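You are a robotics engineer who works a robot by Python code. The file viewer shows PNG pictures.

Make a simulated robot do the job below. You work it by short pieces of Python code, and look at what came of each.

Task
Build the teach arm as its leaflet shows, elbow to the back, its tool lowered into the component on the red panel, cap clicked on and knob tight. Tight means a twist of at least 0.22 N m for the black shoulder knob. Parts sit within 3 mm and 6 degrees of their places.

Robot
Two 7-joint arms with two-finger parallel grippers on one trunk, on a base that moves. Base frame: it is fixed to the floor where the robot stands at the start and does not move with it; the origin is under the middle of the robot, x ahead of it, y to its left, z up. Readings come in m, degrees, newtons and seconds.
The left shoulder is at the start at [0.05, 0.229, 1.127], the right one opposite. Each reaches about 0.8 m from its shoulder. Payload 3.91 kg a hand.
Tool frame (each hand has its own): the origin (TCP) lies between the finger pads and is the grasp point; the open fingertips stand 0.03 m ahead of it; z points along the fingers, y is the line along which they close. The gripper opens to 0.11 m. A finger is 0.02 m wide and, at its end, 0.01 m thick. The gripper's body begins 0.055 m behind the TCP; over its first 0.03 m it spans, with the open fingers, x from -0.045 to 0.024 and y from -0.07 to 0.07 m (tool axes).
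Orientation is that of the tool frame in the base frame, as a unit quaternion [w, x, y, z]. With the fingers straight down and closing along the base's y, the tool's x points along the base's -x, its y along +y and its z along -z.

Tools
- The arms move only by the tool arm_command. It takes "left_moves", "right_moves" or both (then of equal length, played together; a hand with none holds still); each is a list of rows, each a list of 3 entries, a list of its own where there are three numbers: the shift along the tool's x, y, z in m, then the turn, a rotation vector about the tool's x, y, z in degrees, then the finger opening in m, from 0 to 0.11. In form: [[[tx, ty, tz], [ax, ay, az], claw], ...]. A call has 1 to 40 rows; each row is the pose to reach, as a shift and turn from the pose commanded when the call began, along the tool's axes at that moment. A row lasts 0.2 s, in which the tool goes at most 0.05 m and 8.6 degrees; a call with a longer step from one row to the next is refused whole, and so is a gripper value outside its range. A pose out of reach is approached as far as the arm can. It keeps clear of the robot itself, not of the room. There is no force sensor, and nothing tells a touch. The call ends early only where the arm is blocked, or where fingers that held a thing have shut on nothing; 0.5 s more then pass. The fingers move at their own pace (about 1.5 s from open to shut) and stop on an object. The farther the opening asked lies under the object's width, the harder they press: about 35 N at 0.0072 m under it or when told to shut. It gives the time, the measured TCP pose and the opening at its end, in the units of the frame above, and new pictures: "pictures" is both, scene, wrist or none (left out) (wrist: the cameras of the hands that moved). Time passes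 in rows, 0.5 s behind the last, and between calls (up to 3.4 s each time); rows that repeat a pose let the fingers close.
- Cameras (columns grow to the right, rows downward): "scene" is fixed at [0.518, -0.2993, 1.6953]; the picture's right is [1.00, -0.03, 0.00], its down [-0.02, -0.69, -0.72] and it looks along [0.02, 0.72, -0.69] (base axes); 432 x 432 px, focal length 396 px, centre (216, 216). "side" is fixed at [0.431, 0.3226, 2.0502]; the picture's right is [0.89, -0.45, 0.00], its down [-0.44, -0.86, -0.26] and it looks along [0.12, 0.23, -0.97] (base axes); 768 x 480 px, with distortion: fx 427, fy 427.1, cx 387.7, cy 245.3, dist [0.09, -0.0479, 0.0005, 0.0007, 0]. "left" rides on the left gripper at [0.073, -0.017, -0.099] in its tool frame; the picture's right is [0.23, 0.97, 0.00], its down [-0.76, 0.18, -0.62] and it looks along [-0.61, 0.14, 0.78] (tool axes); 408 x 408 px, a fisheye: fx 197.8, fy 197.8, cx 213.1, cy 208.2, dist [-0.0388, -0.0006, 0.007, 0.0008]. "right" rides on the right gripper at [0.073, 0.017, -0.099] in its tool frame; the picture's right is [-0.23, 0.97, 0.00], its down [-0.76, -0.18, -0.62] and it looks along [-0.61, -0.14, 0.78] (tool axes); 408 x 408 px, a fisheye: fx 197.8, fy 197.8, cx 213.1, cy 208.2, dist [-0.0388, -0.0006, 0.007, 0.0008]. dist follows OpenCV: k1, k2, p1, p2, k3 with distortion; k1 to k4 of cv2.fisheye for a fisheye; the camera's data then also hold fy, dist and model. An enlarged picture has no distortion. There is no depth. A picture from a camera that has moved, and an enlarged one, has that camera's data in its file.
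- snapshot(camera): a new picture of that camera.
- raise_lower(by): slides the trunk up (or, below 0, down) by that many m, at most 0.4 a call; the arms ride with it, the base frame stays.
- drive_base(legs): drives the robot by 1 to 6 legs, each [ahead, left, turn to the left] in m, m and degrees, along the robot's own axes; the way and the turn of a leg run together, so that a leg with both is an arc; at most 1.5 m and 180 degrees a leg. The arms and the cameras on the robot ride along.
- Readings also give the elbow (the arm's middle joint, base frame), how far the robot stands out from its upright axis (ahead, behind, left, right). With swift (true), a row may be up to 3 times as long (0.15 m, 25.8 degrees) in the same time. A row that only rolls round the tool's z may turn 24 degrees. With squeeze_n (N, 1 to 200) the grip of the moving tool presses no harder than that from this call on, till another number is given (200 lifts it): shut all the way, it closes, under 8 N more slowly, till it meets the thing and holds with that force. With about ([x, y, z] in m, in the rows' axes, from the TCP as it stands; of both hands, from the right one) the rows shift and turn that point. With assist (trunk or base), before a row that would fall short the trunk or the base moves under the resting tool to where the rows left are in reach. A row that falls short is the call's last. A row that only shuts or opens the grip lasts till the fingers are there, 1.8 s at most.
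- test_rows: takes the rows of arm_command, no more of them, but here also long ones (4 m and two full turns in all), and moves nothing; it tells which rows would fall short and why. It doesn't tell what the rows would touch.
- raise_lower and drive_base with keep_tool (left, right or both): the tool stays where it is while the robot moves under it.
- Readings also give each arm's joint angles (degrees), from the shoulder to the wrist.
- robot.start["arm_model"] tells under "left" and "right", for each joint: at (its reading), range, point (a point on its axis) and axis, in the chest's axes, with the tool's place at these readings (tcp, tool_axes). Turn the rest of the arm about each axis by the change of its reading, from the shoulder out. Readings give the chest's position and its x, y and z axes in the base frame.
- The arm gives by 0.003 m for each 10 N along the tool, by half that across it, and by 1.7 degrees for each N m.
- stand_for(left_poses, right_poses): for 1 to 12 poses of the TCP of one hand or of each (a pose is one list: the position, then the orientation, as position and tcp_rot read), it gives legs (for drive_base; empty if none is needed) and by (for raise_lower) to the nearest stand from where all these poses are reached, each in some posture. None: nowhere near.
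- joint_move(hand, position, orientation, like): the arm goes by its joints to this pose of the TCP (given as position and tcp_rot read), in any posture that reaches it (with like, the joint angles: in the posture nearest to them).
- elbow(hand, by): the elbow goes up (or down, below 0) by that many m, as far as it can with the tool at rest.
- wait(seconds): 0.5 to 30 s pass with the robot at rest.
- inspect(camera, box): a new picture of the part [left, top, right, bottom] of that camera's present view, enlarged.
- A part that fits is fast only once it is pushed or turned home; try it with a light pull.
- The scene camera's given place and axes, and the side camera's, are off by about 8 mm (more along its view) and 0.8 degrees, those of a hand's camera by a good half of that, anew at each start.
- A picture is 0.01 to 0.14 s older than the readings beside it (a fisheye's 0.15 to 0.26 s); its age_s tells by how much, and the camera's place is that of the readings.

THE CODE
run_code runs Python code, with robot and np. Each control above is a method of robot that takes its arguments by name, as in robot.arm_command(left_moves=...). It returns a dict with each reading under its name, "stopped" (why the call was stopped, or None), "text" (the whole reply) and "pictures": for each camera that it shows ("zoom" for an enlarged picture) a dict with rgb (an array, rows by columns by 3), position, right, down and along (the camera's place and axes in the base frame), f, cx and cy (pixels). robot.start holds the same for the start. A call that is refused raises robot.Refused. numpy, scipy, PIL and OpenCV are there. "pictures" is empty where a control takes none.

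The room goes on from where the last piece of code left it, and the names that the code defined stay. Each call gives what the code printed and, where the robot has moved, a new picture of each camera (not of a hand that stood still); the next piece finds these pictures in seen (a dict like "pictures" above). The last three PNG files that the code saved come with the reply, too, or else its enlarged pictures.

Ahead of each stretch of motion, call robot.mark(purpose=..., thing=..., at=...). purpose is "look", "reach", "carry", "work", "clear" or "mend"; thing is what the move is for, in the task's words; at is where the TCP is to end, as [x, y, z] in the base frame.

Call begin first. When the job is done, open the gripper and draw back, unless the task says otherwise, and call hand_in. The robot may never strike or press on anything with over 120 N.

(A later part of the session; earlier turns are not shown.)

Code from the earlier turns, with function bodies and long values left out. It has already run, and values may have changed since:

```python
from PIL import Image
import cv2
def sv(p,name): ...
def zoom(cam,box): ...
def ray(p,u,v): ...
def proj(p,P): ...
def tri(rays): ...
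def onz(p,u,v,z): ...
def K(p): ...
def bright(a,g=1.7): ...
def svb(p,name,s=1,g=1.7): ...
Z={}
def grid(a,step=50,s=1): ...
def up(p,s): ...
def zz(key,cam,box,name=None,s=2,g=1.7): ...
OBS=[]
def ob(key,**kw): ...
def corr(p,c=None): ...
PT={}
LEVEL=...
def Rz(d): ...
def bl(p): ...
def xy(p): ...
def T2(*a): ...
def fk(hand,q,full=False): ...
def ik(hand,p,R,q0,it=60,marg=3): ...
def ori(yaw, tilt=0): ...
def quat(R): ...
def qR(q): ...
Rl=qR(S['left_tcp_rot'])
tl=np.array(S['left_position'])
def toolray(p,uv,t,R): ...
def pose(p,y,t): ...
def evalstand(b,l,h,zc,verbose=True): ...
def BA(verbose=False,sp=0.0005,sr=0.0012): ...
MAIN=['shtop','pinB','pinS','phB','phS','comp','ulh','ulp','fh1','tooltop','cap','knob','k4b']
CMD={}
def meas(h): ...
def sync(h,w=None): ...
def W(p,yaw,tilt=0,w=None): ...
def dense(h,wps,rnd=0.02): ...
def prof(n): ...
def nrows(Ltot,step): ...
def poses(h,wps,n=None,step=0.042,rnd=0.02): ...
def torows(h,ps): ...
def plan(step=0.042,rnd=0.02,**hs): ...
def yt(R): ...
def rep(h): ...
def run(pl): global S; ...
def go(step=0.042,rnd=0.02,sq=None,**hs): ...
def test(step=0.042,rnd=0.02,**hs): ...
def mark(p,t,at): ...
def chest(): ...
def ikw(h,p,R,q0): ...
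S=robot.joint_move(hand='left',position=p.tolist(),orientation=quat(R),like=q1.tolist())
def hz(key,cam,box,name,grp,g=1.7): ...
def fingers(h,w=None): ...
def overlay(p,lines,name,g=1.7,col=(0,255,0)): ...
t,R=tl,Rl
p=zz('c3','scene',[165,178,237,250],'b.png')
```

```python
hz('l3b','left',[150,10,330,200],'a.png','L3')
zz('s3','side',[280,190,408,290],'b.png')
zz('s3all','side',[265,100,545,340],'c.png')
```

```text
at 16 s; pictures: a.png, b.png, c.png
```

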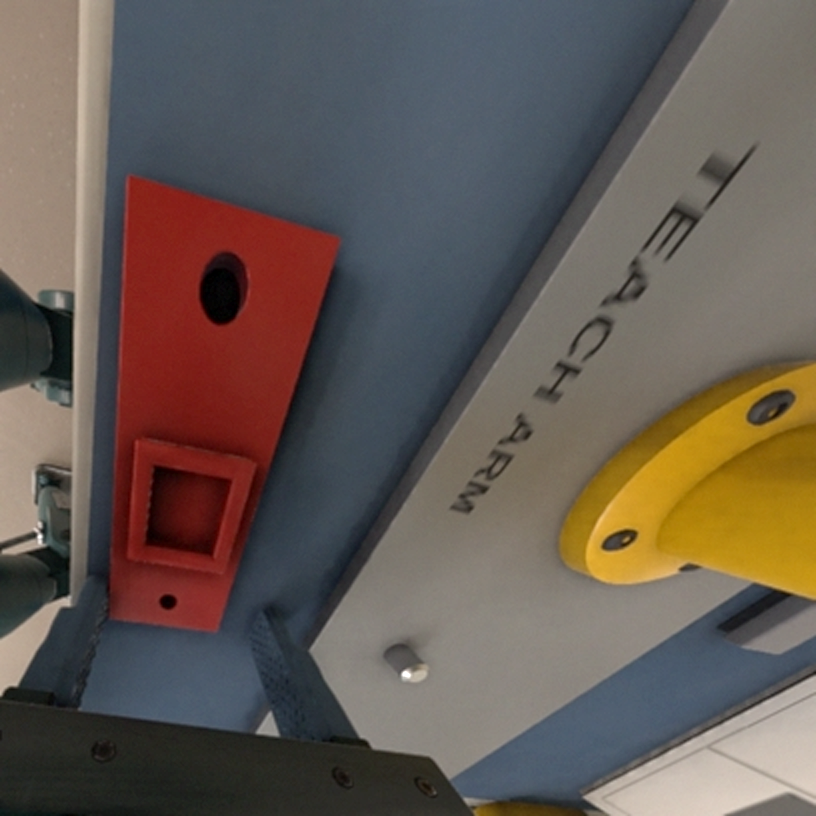

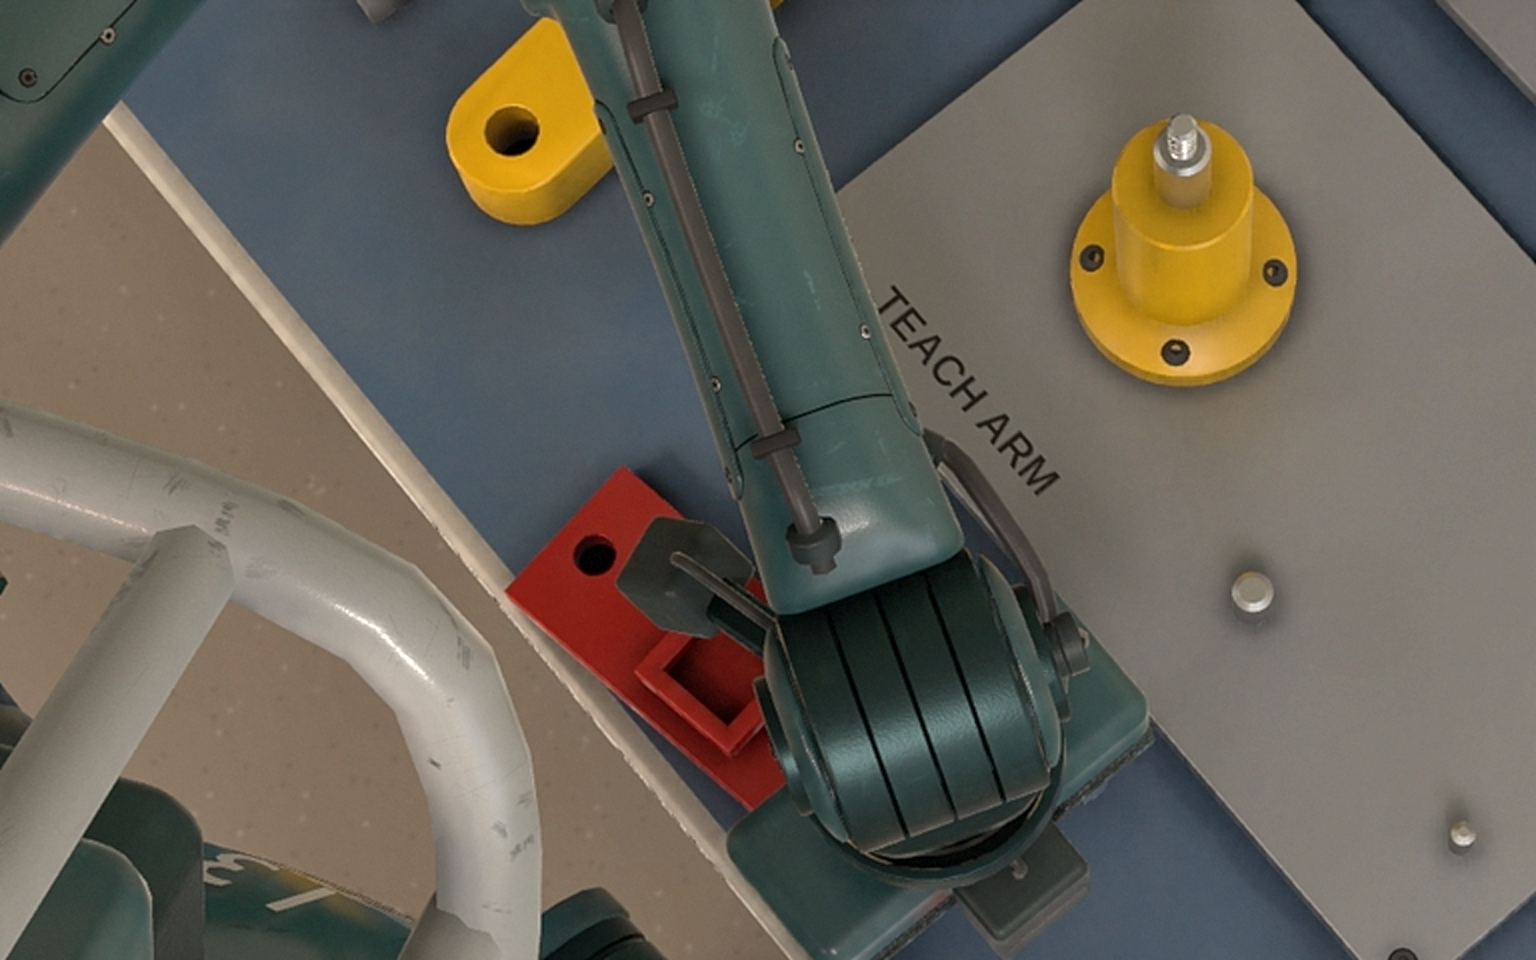

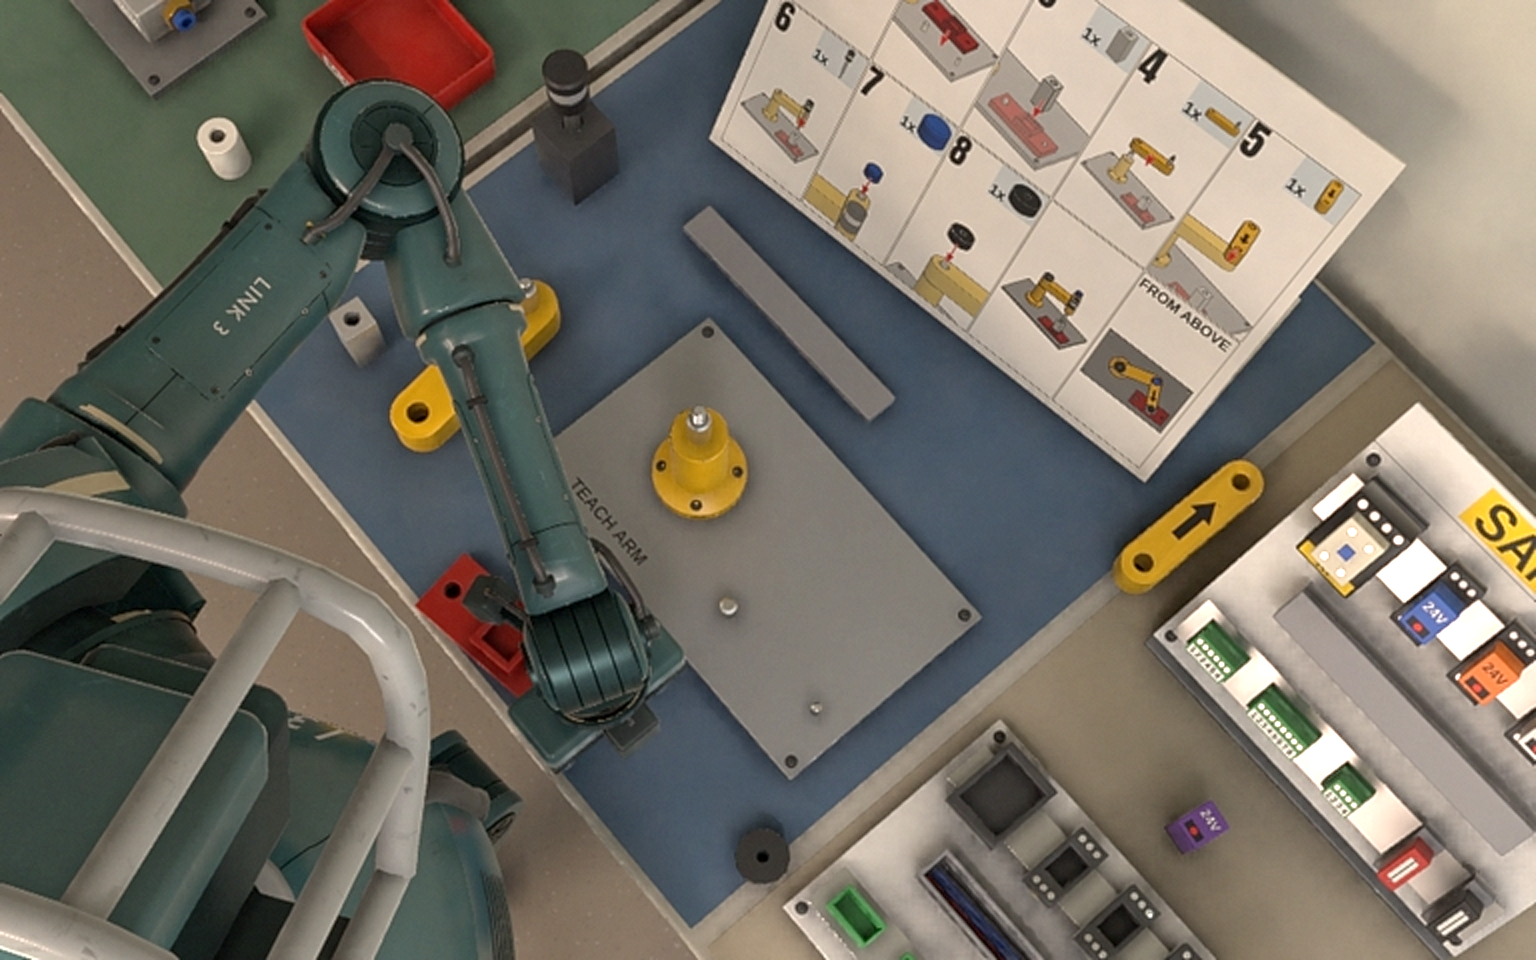

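```python
ob('l3',q4=(255,571),q3=(494,600),qS=(384,533.5))
ob('l3b',q1=(128,175),q2=(341,238),q3=(218,632),q4=(109,619),qB=(225,288),qS=(168,602),pinB=(416,674))
ob('s3',q1=(505,592),q2=(626,466),qB=(594,554))
ob('c3',q1=(68,206),q3=(411,421),qS=(298.5,421.5))
BA(MAIN+['q1','q2','q3','q4','qB','qS'])
a,b=bl(PT['qB']),bl(PT['qS']);c=(a+b)/2;yaw=np.degrees(np.arctan2(*(b-a)[1::-1]));print(c,yaw,np.linalg.norm(a-b))
for uv in[(353,232),(527,263),(486,433),(334,408),(315,176),(581,229),(510,473),(294,436)]: print(bl(onz(corr(Z['l3']),*uv,0.872)))
```

```text
scene [-5.4612 -4.5656 -9.4678] [ 0.1534 -0.4216  1.1791]
side [-0.6974 -1.8256  1.0636] [-0.0396 -0.2232  0.1227]
left [-5.8469 -2.1523 -3.618 ] [0.5942 0.3967 0.7528]
right [ 0.1085 -1.4541  0.0679] [-0.0011  0.0616 -0.3194]
L0 [0. 0. 0.] [0. 0. 0.]
L1 [0. 0. 0.] [0. 0. 0.]
L2 [0. 0. 0.] [0. 0. 0.]
L3 [0. 0. 0.] [0. 0. 0.]
R0 [0. 0. 0.] [0. 0. 0.]
R1 [0. 0. 0.] [0. 0. 0.]
R2 [0. 0. 0.] [0. 0. 0.]
c3 rms 12.10 q1 [23.9638 11.66  ]
c_cap rms 0.51 o2 [0.1884 1.5322]
l1 rms 1.49 tooltop [0.6405 4.5475]
l1b rms 1.25 fh1 [1.4033 3.4582]
l2 rms 0.89 cFR [-0.4392 -2.3933]
l2b rms 2.15 shtop [-5.3778 -0.07  ]
l3 rms 3.94 qS [-9.1266 -2.346 ]
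l3b rms 104.93 q2 [  87.772  -297.9315]
l_plate rms 1.15 tooltop [2.6944 3.0284]
r1 rms 0.85 p1 [-2.2347  0.0836]
r2 rms 1.49 o2 [-0.169  -3.0026]
r_cap rms 2.03 o2 [2.7424 2.2585]
s3 rms 35.88 q2 [51.8467 45.3445]
s_cap rms 0.58 cap [-1.1611 -1.4643]
plate 0.29989443200729005 0.17950614481802377 0.8626981325654752
shtop [0.7455 0.5257 0.9952]
pinB [0.695  0.4345 0.8808]
pinS [0.6949 0.3399 0.8807]
phB [0.5827 0.4781 0.8652]
phS [0.5828 0.3838 0.8653]
comp [0.6217 0.767  0.9039]
ulh [0.6165 0.6875 0.8832]
ulp [0.7309 0.7016 0.9202]
fh1 [0.9385 0.2697 0.8809]
tooltop [0.8359 0.7767 0.996 ]
cap [ 0.6117 -0.0899  0.8692]
knob [0.6006 0.2868 0.8736]
k4b [0.608  0.7555 0.8529]
q1 [0.5318 0.562  0.8755]
q2 [0.5788 0.5537 0.9098]
q3 [0.5922 0.445  0.8899]
q4 [0.5587 0.5071 0.9835]
qB [0.5244 0.406  1.4182]
qS [0.5688 0.4539 0.8894]
[0.5466 0.4299 1.1538] 47.175350788484465 0.532817804243104
[0.5577 0.4923 0.872 ]
[0.5839 0.494  0.872 ]
[0.5858 0.4673 0.872 ]
[0.5592 0.466  0.872 ]
[0.5513 0.4978 0.872 ]
[0.5902 0.4999 0.872 ]
[0.5923 0.461  0.872 ]
[0.5532 0.4597 0.872 ]
at 16 s; pictures: none, as the robot has not moved
```

```python
QO=[o for o in OBS if o[1][0]=='q'];OBS[:]=[o for o in OBS if o[1][0]!='q']
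for k,n,uv in QO: print(k,Z[k]['age_s'],n,bl(onz(corr(Z[k]),*uv,0.8652)))
r=robot.snapshot(camera='side');print(r['text'],r.keys())
p=zz('s3b','side',[280,190,408,290],'b.png');print(np.abs(p['rgb'].astype(int)-Z['s3']['rgb']).max())
```

```text
l3 0.242 q4 [0.5485 0.4254 0.8652]
l3 0.242 q3 [0.6006 0.4286 0.8652]
l3 0.242 qS [0.5734 0.4401 0.8652]
l3b 0.242 q1 [0.5418 0.546  0.8652]
l3b 0.242 q2 [0.5938 0.549  0.8652]
l3b 0.242 q3 [0.601  0.4286 0.8652]
l3b 0.242 q4 [0.5484 0.4252 0.8652]
l3b 0.242 qB [0.5686 0.5349 0.8652]
l3b 0.242 qS [0.5736 0.4399 0.8652]
s3 0.044 q1 [0.5273 0.5805 0.8652]
s3 0.044 q2 [0.579  0.588  0.8652]
s3 0.044 qB [0.5548 0.5726 0.8652]
c3 0.043 q1 [0.5277 0.5808 0.8652]
c3 0.043 q3 [0.5976 0.4711 0.8652]
c3 0.043 qS [0.5696 0.4791 0.8652]
taken dict_keys(['stopped', 'text', 'taken', 'pictures'])
6
at 16 s; pictures: b.png
```

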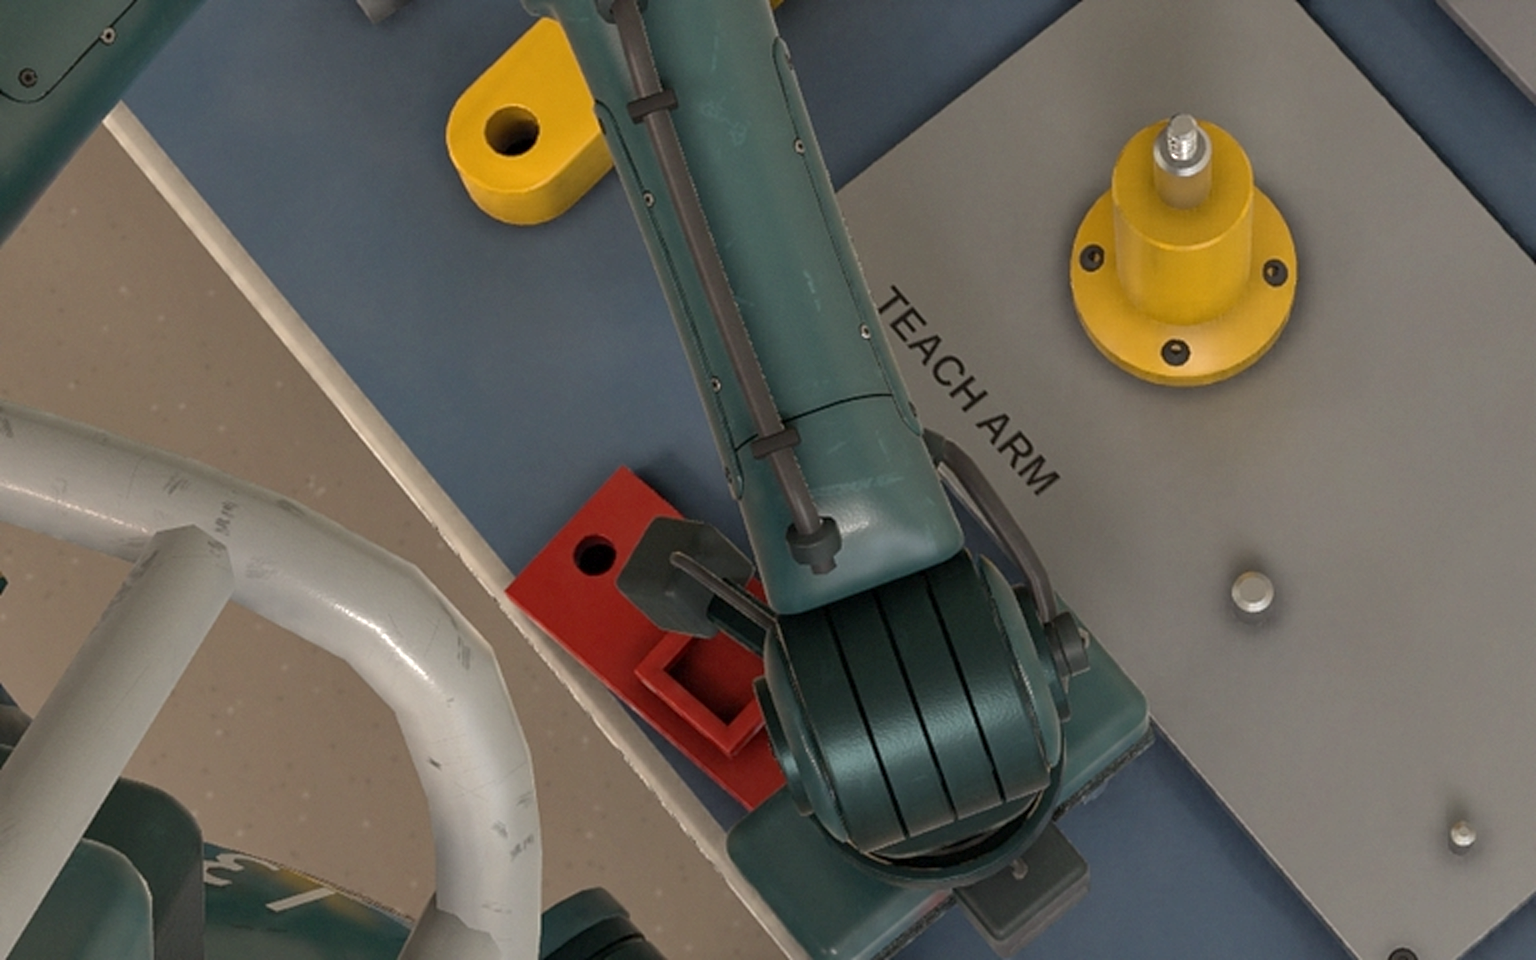

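```python
mark('mend','red panel',(0.563,0.525,0.925))
sync('left');go(left=[W((0.579,0.44,0.915),-89,0,0.078),W((0.563,0.525,0.925),-81,0,0.078)],step=0.03)
hz('l4','left',[140,50,300,210],'a.png','L4')
zz('s4','side',[280,190,408,290],'b.png')
zz('c4','scene',[150,160,222,232],'c.png')
```

```text
left meas [0.5643 0.5251 0.9245] yaw,tilt,roll [-80.58  -0.22  -0.29] cmd [0.563 0.525 0.925] w 0.0788 q [88.1, 41.6, -109.8, 142.4, 72.5, -78.6, 21.9] elbow [0.6115 0.8113 1.1804] chest z 1.1956 t 17.5
at 18 s; pictures: scene, left, side, a.png, b.png, c.png
```

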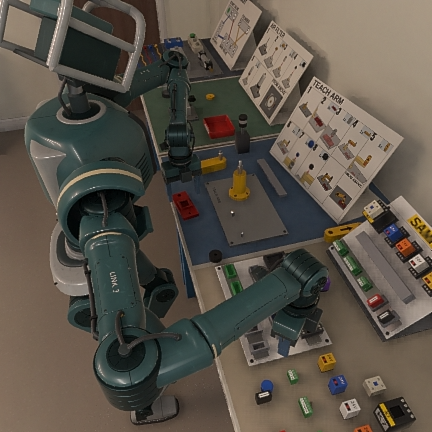

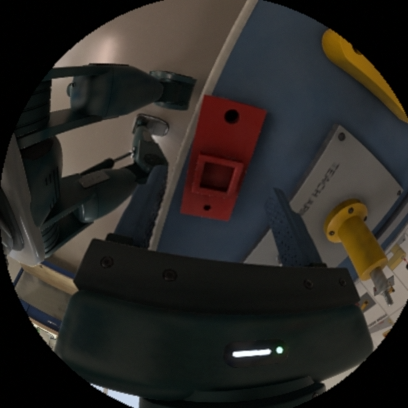

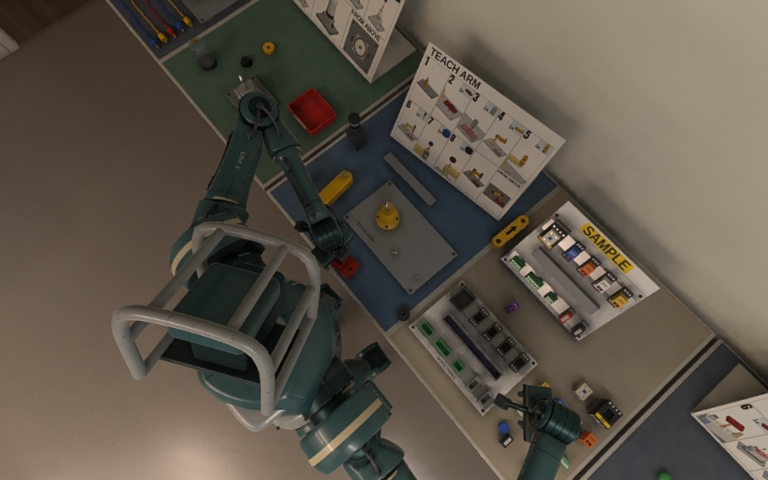

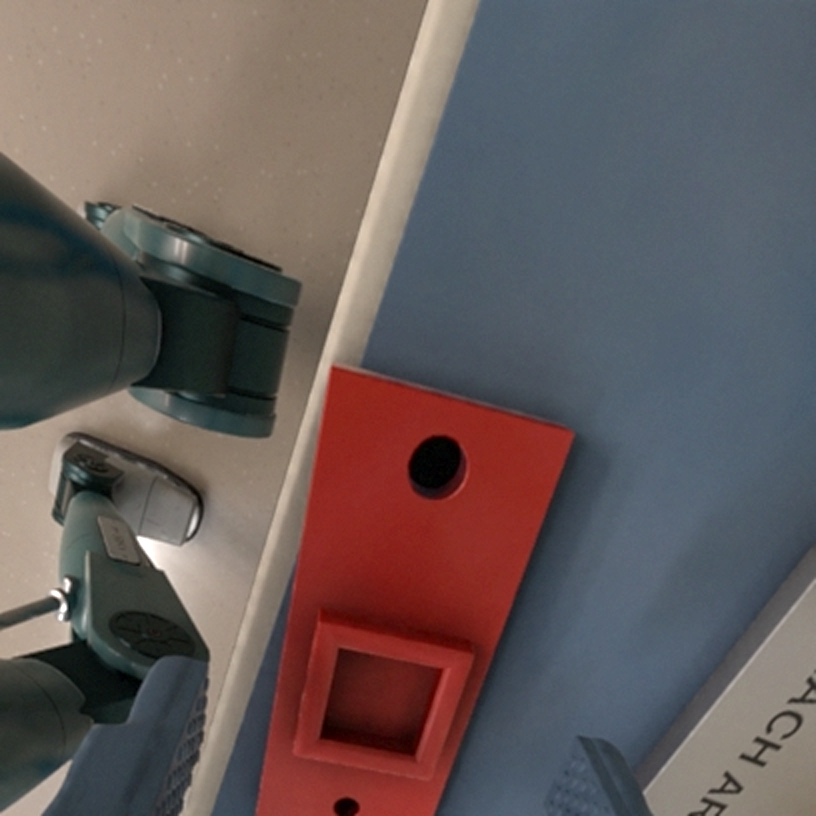

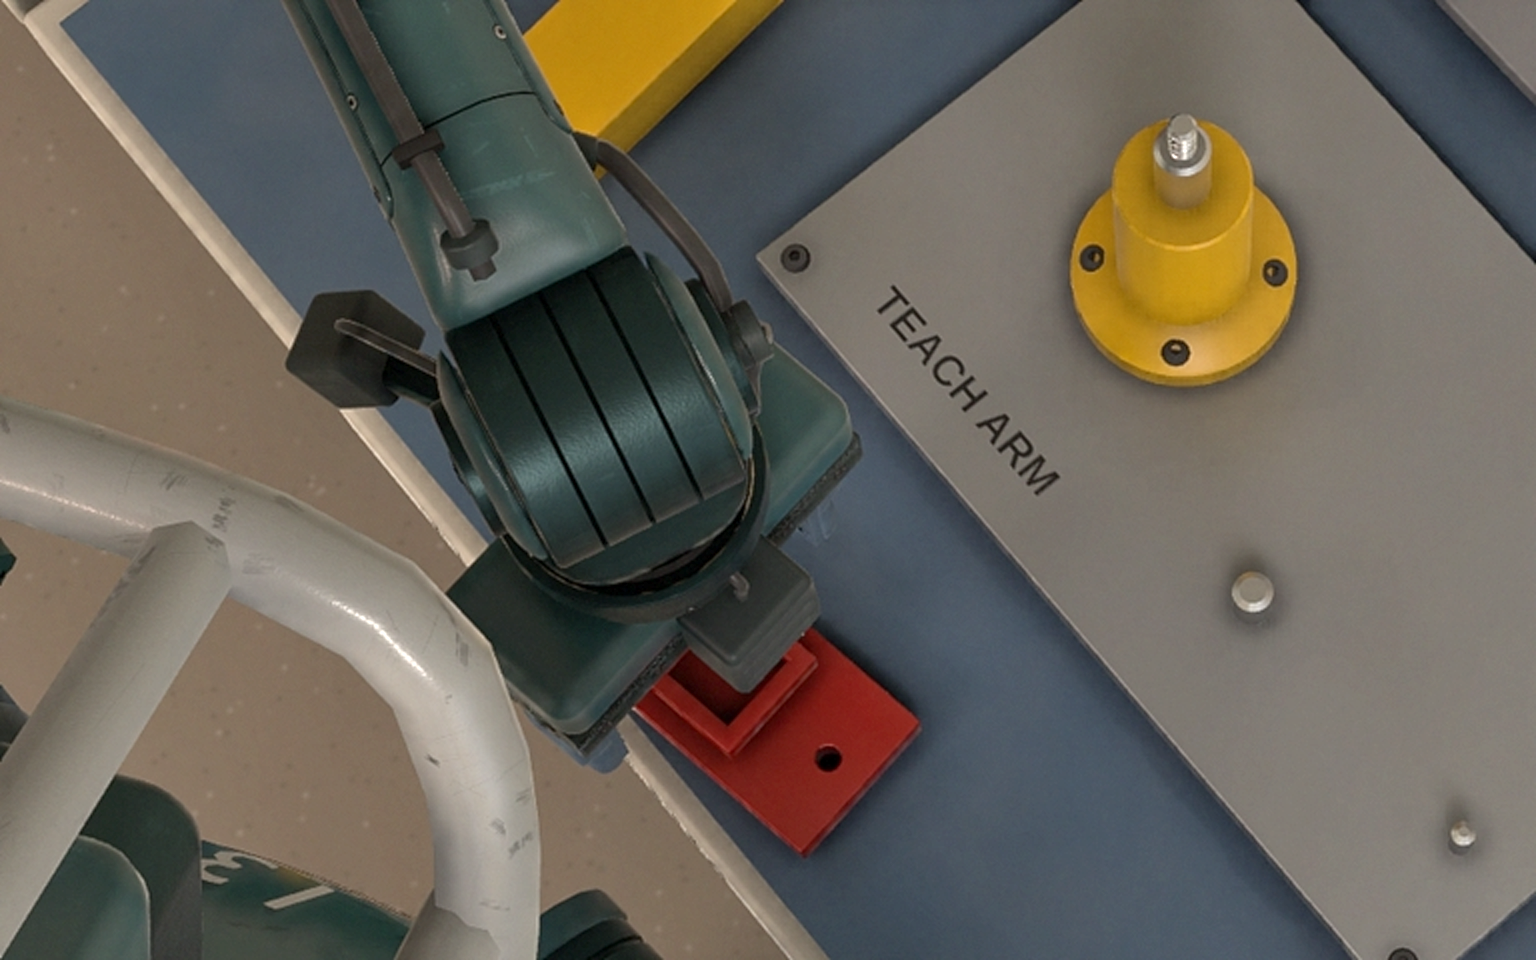

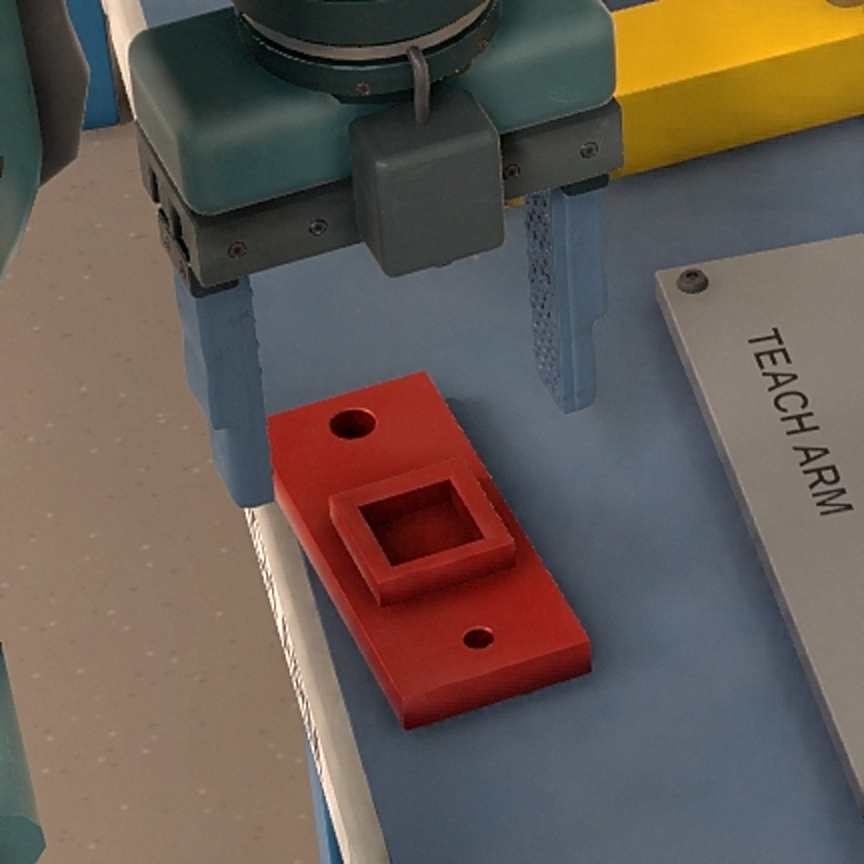

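```python
ob('l4',q1=(331,367),q2=(575,433),qB=(437.5,467),qS=(346,807))
ob('s3',q1=(505,592),q2=(626,466),qB=(594,554)); ob('s4',qS=(827.5,758.5),q3=(921,722),q4=(805,853))
ob('c4',q1=(268,416),q2=(425,371),q3=(591,640),q4=(403,698),qB=(353,423.5),qS=(478.5,637.5))
LEVEL.append(['q1','q2','q3','q4','qB','qS','p1'])
BA(MAIN+['q1','q2','q3','q4','qB','qS'])
a,b=bl(PT['qB']),bl(PT['qS']);c=(a+b)/2;yaw=np.degrees(np.arctan2(*(b-a)[1::-1]));print(c,yaw,np.linalg.norm(a-b))
test(left=[W((c[0],c[1],0.883),yaw,0,0.07)])
```

```text
scene [-5.1502 -5.5437 -9.6387] [ 0.1234 -0.4175  1.1693]
side [-2.2637 -3.644   1.3316] [-0.0989 -0.1403  0.1064]
left [-6.0467 -1.8899 -2.7519] [0.6031 0.4316 0.754 ]
right [ 0.8589 -1.5345  0.0581] [-0.0572  0.025  -0.3433]
L0 [-0.37 -0.39  0.14] [ 0.02 -0.    0.01]
L1 [0.09 0.24 0.69] [ 0.01 -0.01 -0.02]
L2 [ 0.03  0.45 -0.44] [0.08 0.02 0.06]
L3 [-0.18 -0.03 -0.26] [ 0.    0.02 -0.  ]
L4 [ 0.34 -0.57 -0.1 ] [-0.03 -0.02 -0.06]
R0 [0.38 0.16 0.1 ] [ 0.02 -0.04  0.03]
R1 [ 0.04 -0.2  -0.32] [-0.03  0.   -0.02]
R2 [-0.3   0.26  0.2 ] [ 0.01  0.02 -0.  ]
c4 rms 5.73 q1 [-19.0352   5.264 ]
c_cap rms 0.52 o2 [0.2555 1.7068]
c_panel rms 0.75 pinS [-1.1589  0.9614]
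l1 rms 1.02 tooltop [0.1313 3.5953]
l1b rms 0.91 fh1 [1.0545 3.2261]
l2 rms 0.58 pinB [1.0391 1.1525]
l_plate rms 1.08 tooltop [2.7403 3.4605]
r2 rms 0.65 cap [-0.8271  1.5704]
r_cap rms 0.77 t1 [ 0.3352 -1.6873]
s3 rms 1.12 q2 [-1.575  -0.5556]
s_cap rms 0.58 cap [-1.2058 -1.5151]
plate 0.29968115332783685 0.17951852886518263 0.862897520383388
shtop [0.746  0.5262 0.9957]
pinB [0.6955 0.4348 0.881 ]
pinS [0.6954 0.3403 0.8808]
phB [0.5832 0.4783 0.8654]
phS [0.5833 0.3841 0.8654]
comp [0.6221 0.7669 0.9041]
ulh [0.6169 0.6876 0.8834]
ulp [0.7313 0.7017 0.9204]
fh1 [0.9391 0.2701 0.8809]
tooltop [0.8363 0.7768 0.9962]
cap [ 0.6123 -0.0897  0.8694]
knob [0.6011 0.2872 0.8736]
k4b [0.6084 0.7554 0.8532]
q1 [0.5283 0.5807 0.8658]
q2 [0.5792 0.5886 0.8653]
q3 [0.5977 0.4701 0.8654]
q4 [0.5467 0.4619 0.8656]
qB [0.5554 0.5724 0.8654]
qS [0.5699 0.4795 0.8653]
[0.5627 0.5259 0.8654] -81.12660887586546 0.09402351612838214
2 every row is in reach
at 18 s; pictures: scene, side
```

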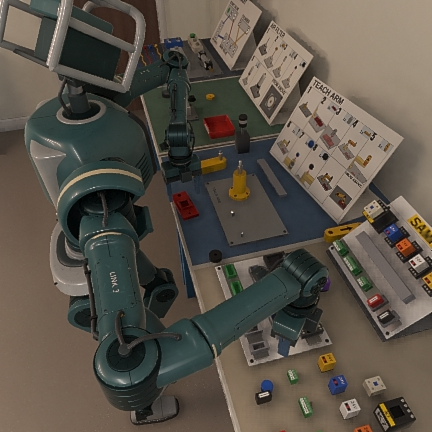

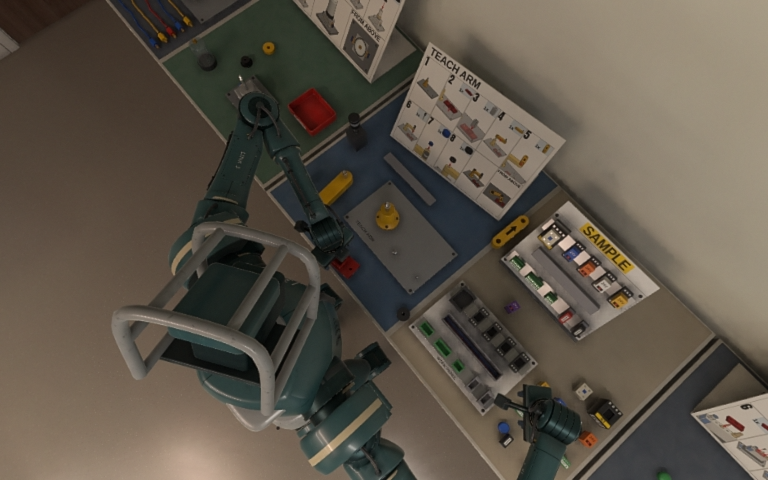

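```python
OBS[:]=[o for o in OBS if not(o[0]=='c4' and o[1]=='q1')]
sync('left');CMD['left'][0]-=xy([0.0006,0,0])
def grip(h,w,sq=None,n=1):
    p,R,_=CMD[h]
    if sq: run.kw={'squeeze_n':sq}
    return run({h:[(p,R,w)]*n})
mark('reach','red panel',(0.5627,0.5259,0.8828))
pl_=plan(left=[W((0.5627,0.5259,0.8828),-81.1,0,0.068)],step=0.02)
pl_['left'].append((pl_['left'][-1][0],pl_['left'][-1][1],0.043))
run(pl_)
hz('l5','left',[135,65,295,225],'a.png','L5')
zz('c5','scene',[150,160,222,232],'c.png')
```

```text
left meas [0.5623 0.5258 0.8814] yaw,tilt,roll [-81.15  -0.06   0.1 ] cmd [0.5627 0.5259 0.8828] w 0.0515 q [82.1, 40.6, -114.4, 139.0, 63.0, -76.1, 21.7] elbow [0.6107 0.8105 1.1542] chest z 1.1956 t 19.5
at 20 s; pictures: scene, left, side, a.png, c.png
```

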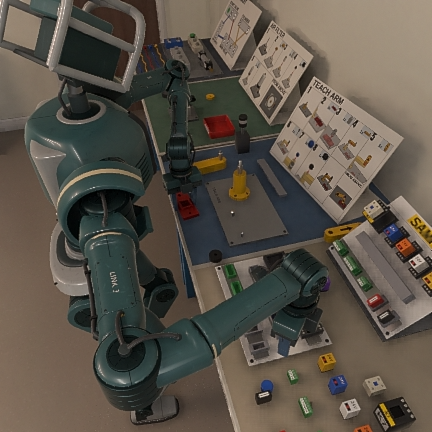

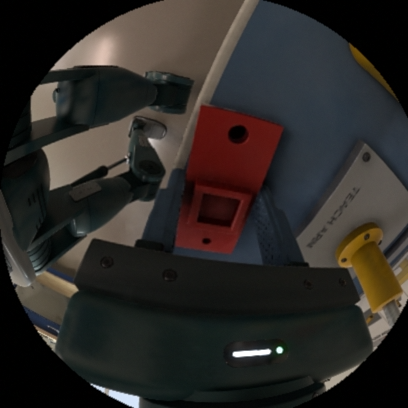

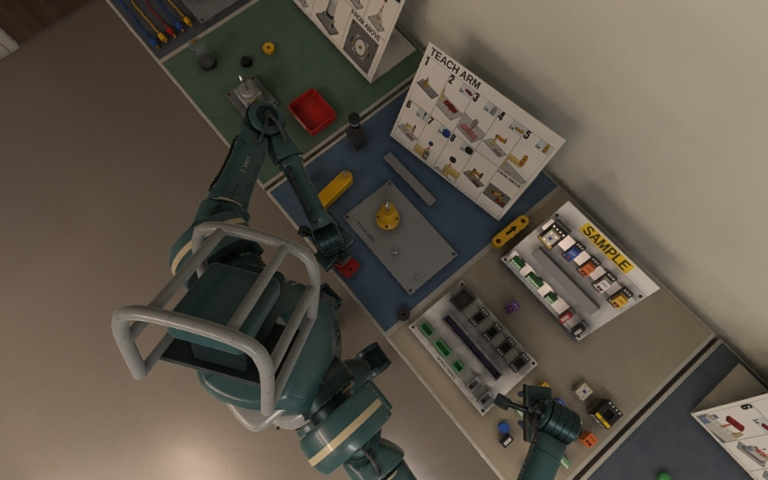

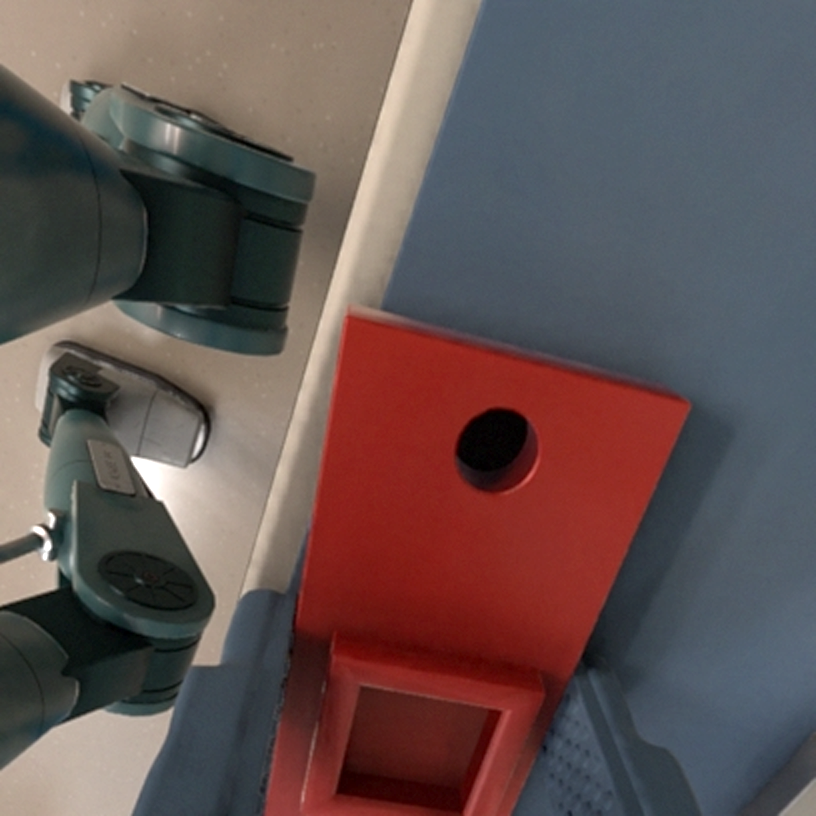

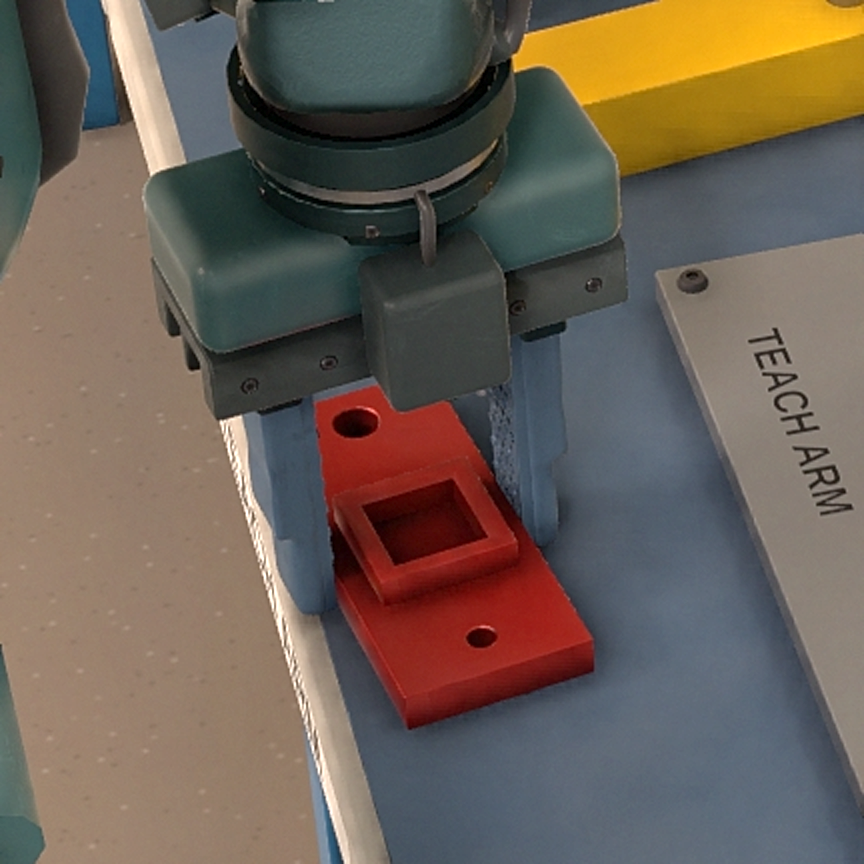

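```python
mark('carry','red panel',(0.6954,0.3876,0.891))
go(left=[W((0.566,0.521,0.93),-81.5),W((0.6954,0.3876,0.94),-90.06),W((0.6954,0.3876,0.917),-90.06)],step=0.035)
hz('l6','left',[135,85,305,255],'a.png','L6')
zz('c6','scene',[200,178,272,250],'b.png')
zz('s6','side',[350,230,478,310],'c.png')
```

```text
left meas [0.6953 0.3853 0.9186] yaw,tilt,roll [-89.94  -0.14   0.18] cmd [0.6954 0.3876 0.917 ] w 0.0515 q [86.5, 13.9, -102.2, 102.2, 83.6, -78.0, -0.8] elbow [0.672  0.6776 1.1743] chest z 1.1955 t 21.7
at 22 s; pictures: scene, left, side, a.png, b.png, c.png
```

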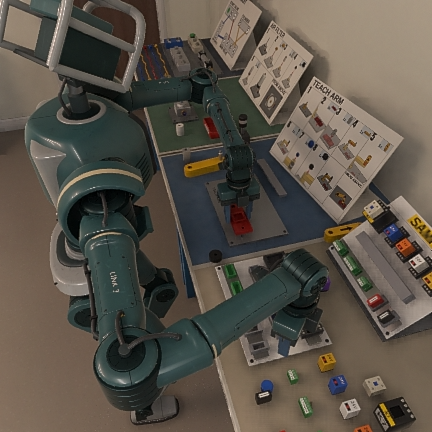

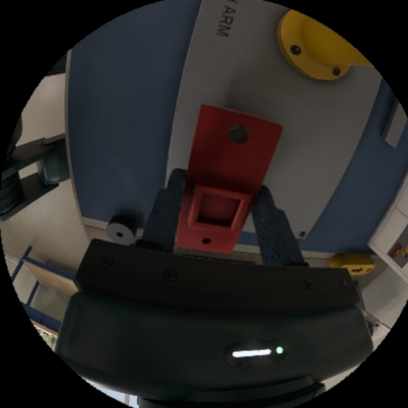

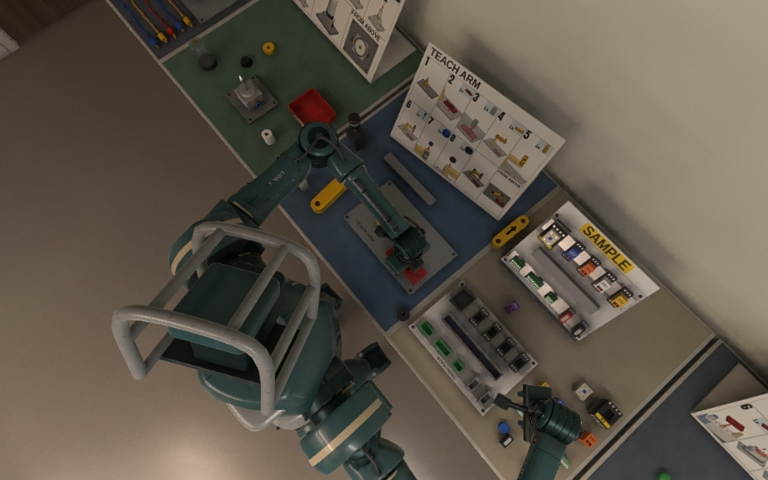

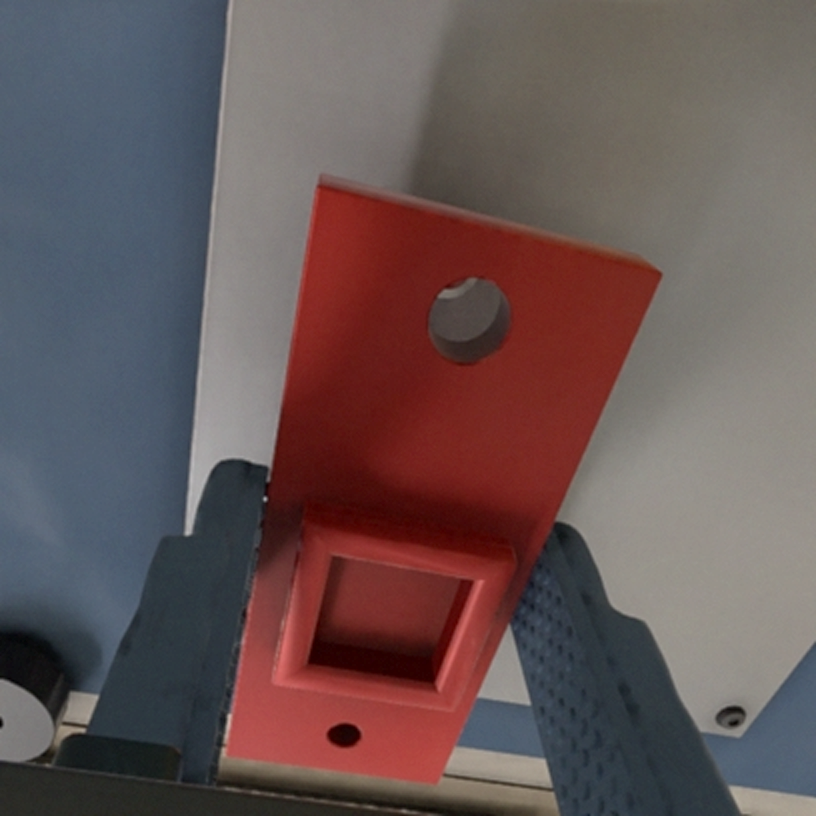

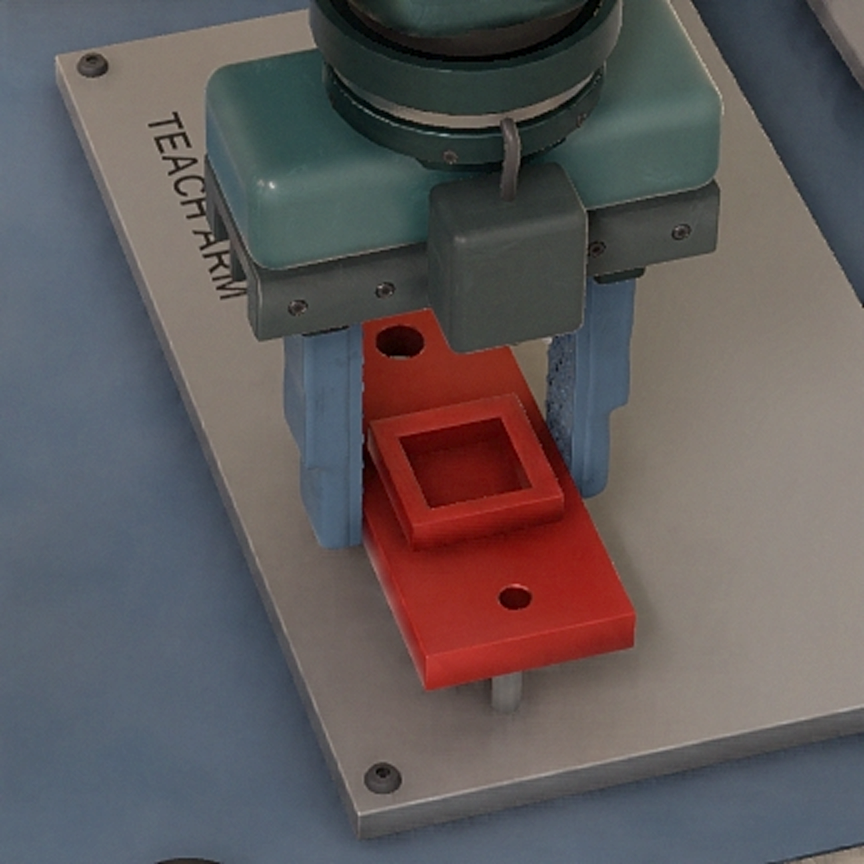

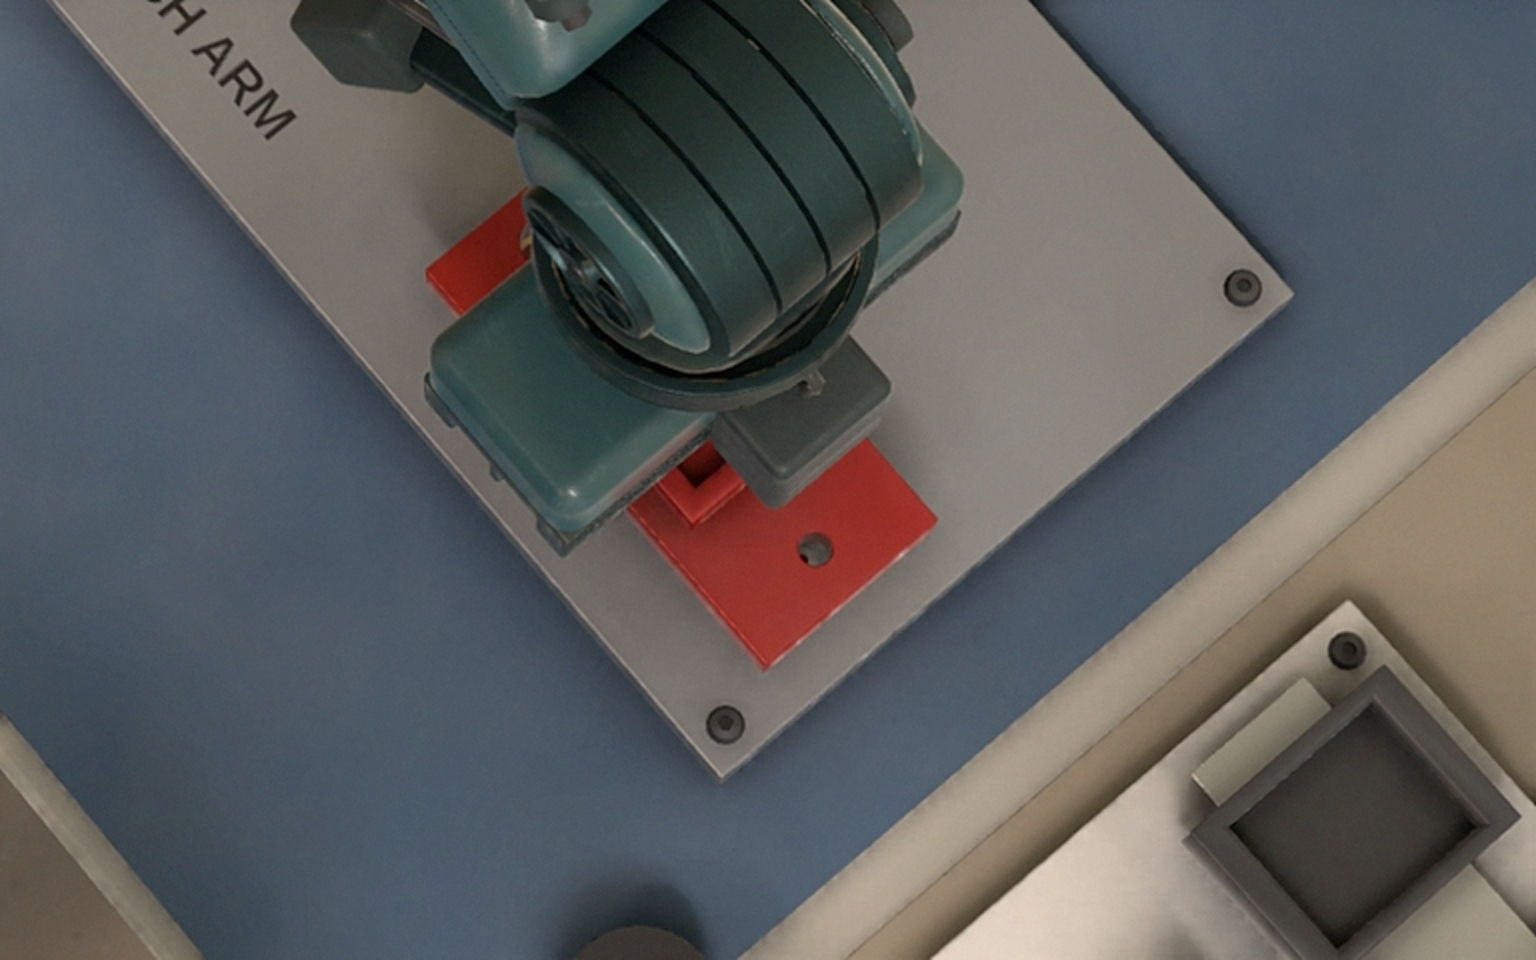

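```python
def T(*a):
    p,e=T2(*a);print(bl(p),np.round(np.array(e)*1000,2));return bl(p)
hs=T('c6',(515.5,596.5),'s6',(815,550));T('c6',(515.5,596.5),'s6',(815,550),'l6',(344,735))
hb=T('c6',(400,341),'l6',(469,320.5))
T('c6',(635,613),'s6',(938,519));T('c6',(425,657),'s6',(766,668))
T('s6',(425,271),'l6',(318,184))
print(bl(onz(corr(Z['c6']),400,341,hs[2])))
print('pins',bl(PT['pinS']),bl(PT['pinB']))
print(bl(onz(corr(Z['l6']),735,720,PT['sBR'][2]))-bl(PT['sBR']))
```

```text
[0.6962 0.3384 0.902 ] [0.17 0.17]
[0.6958 0.3375 0.9037] [0.56 0.69 0.4 ]
[0.6958 0.4306 0.9037] [0.03 0.03]
[0.7222 0.3259 0.9013] [0.12 0.12]
[0.6698 0.3251 0.9022] [0.02 0.02]
[0.6698 0.4441 0.9078] [0.47 0.47]
[0.6964 0.4324 0.902 ]
pins [0.6954 0.3403 0.8808] [0.6955 0.4348 0.881 ]
[-0.0042  0.0022  0.    ]
at 22 s; pictures: none, as the robot has not moved
```

```python
def rel(h,d,dyaw=0,w=None,base=None):
    p,R,_=CMD[h] if base is None else base
    return (p+xy(d),Rz(dyaw)@R,w)
go(left=[rel('left',(-0.0007,0.0020,-0.0065))],step=0.004)
hz('l7','left',[135,85,305,255],'a.png','L7')
zz('c7','scene',[200,178,272,250],'b.png')
zz('s7','side',[350,230,478,310],'c.png')
```

```text
left meas [0.6949 0.3887 0.9111] yaw,tilt,roll [-89.94  -0.14   0.18] cmd [0.6947 0.3896 0.9105] w 0.0515 q [86.6, 14.2, -103.8, 102.6, 83.2, -76.6, -0.5] elbow [0.6696 0.6825 1.1742] chest z 1.1971 t 22.5
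at 23 s; pictures: scene, left, side, a.png, b.png, c.png
```

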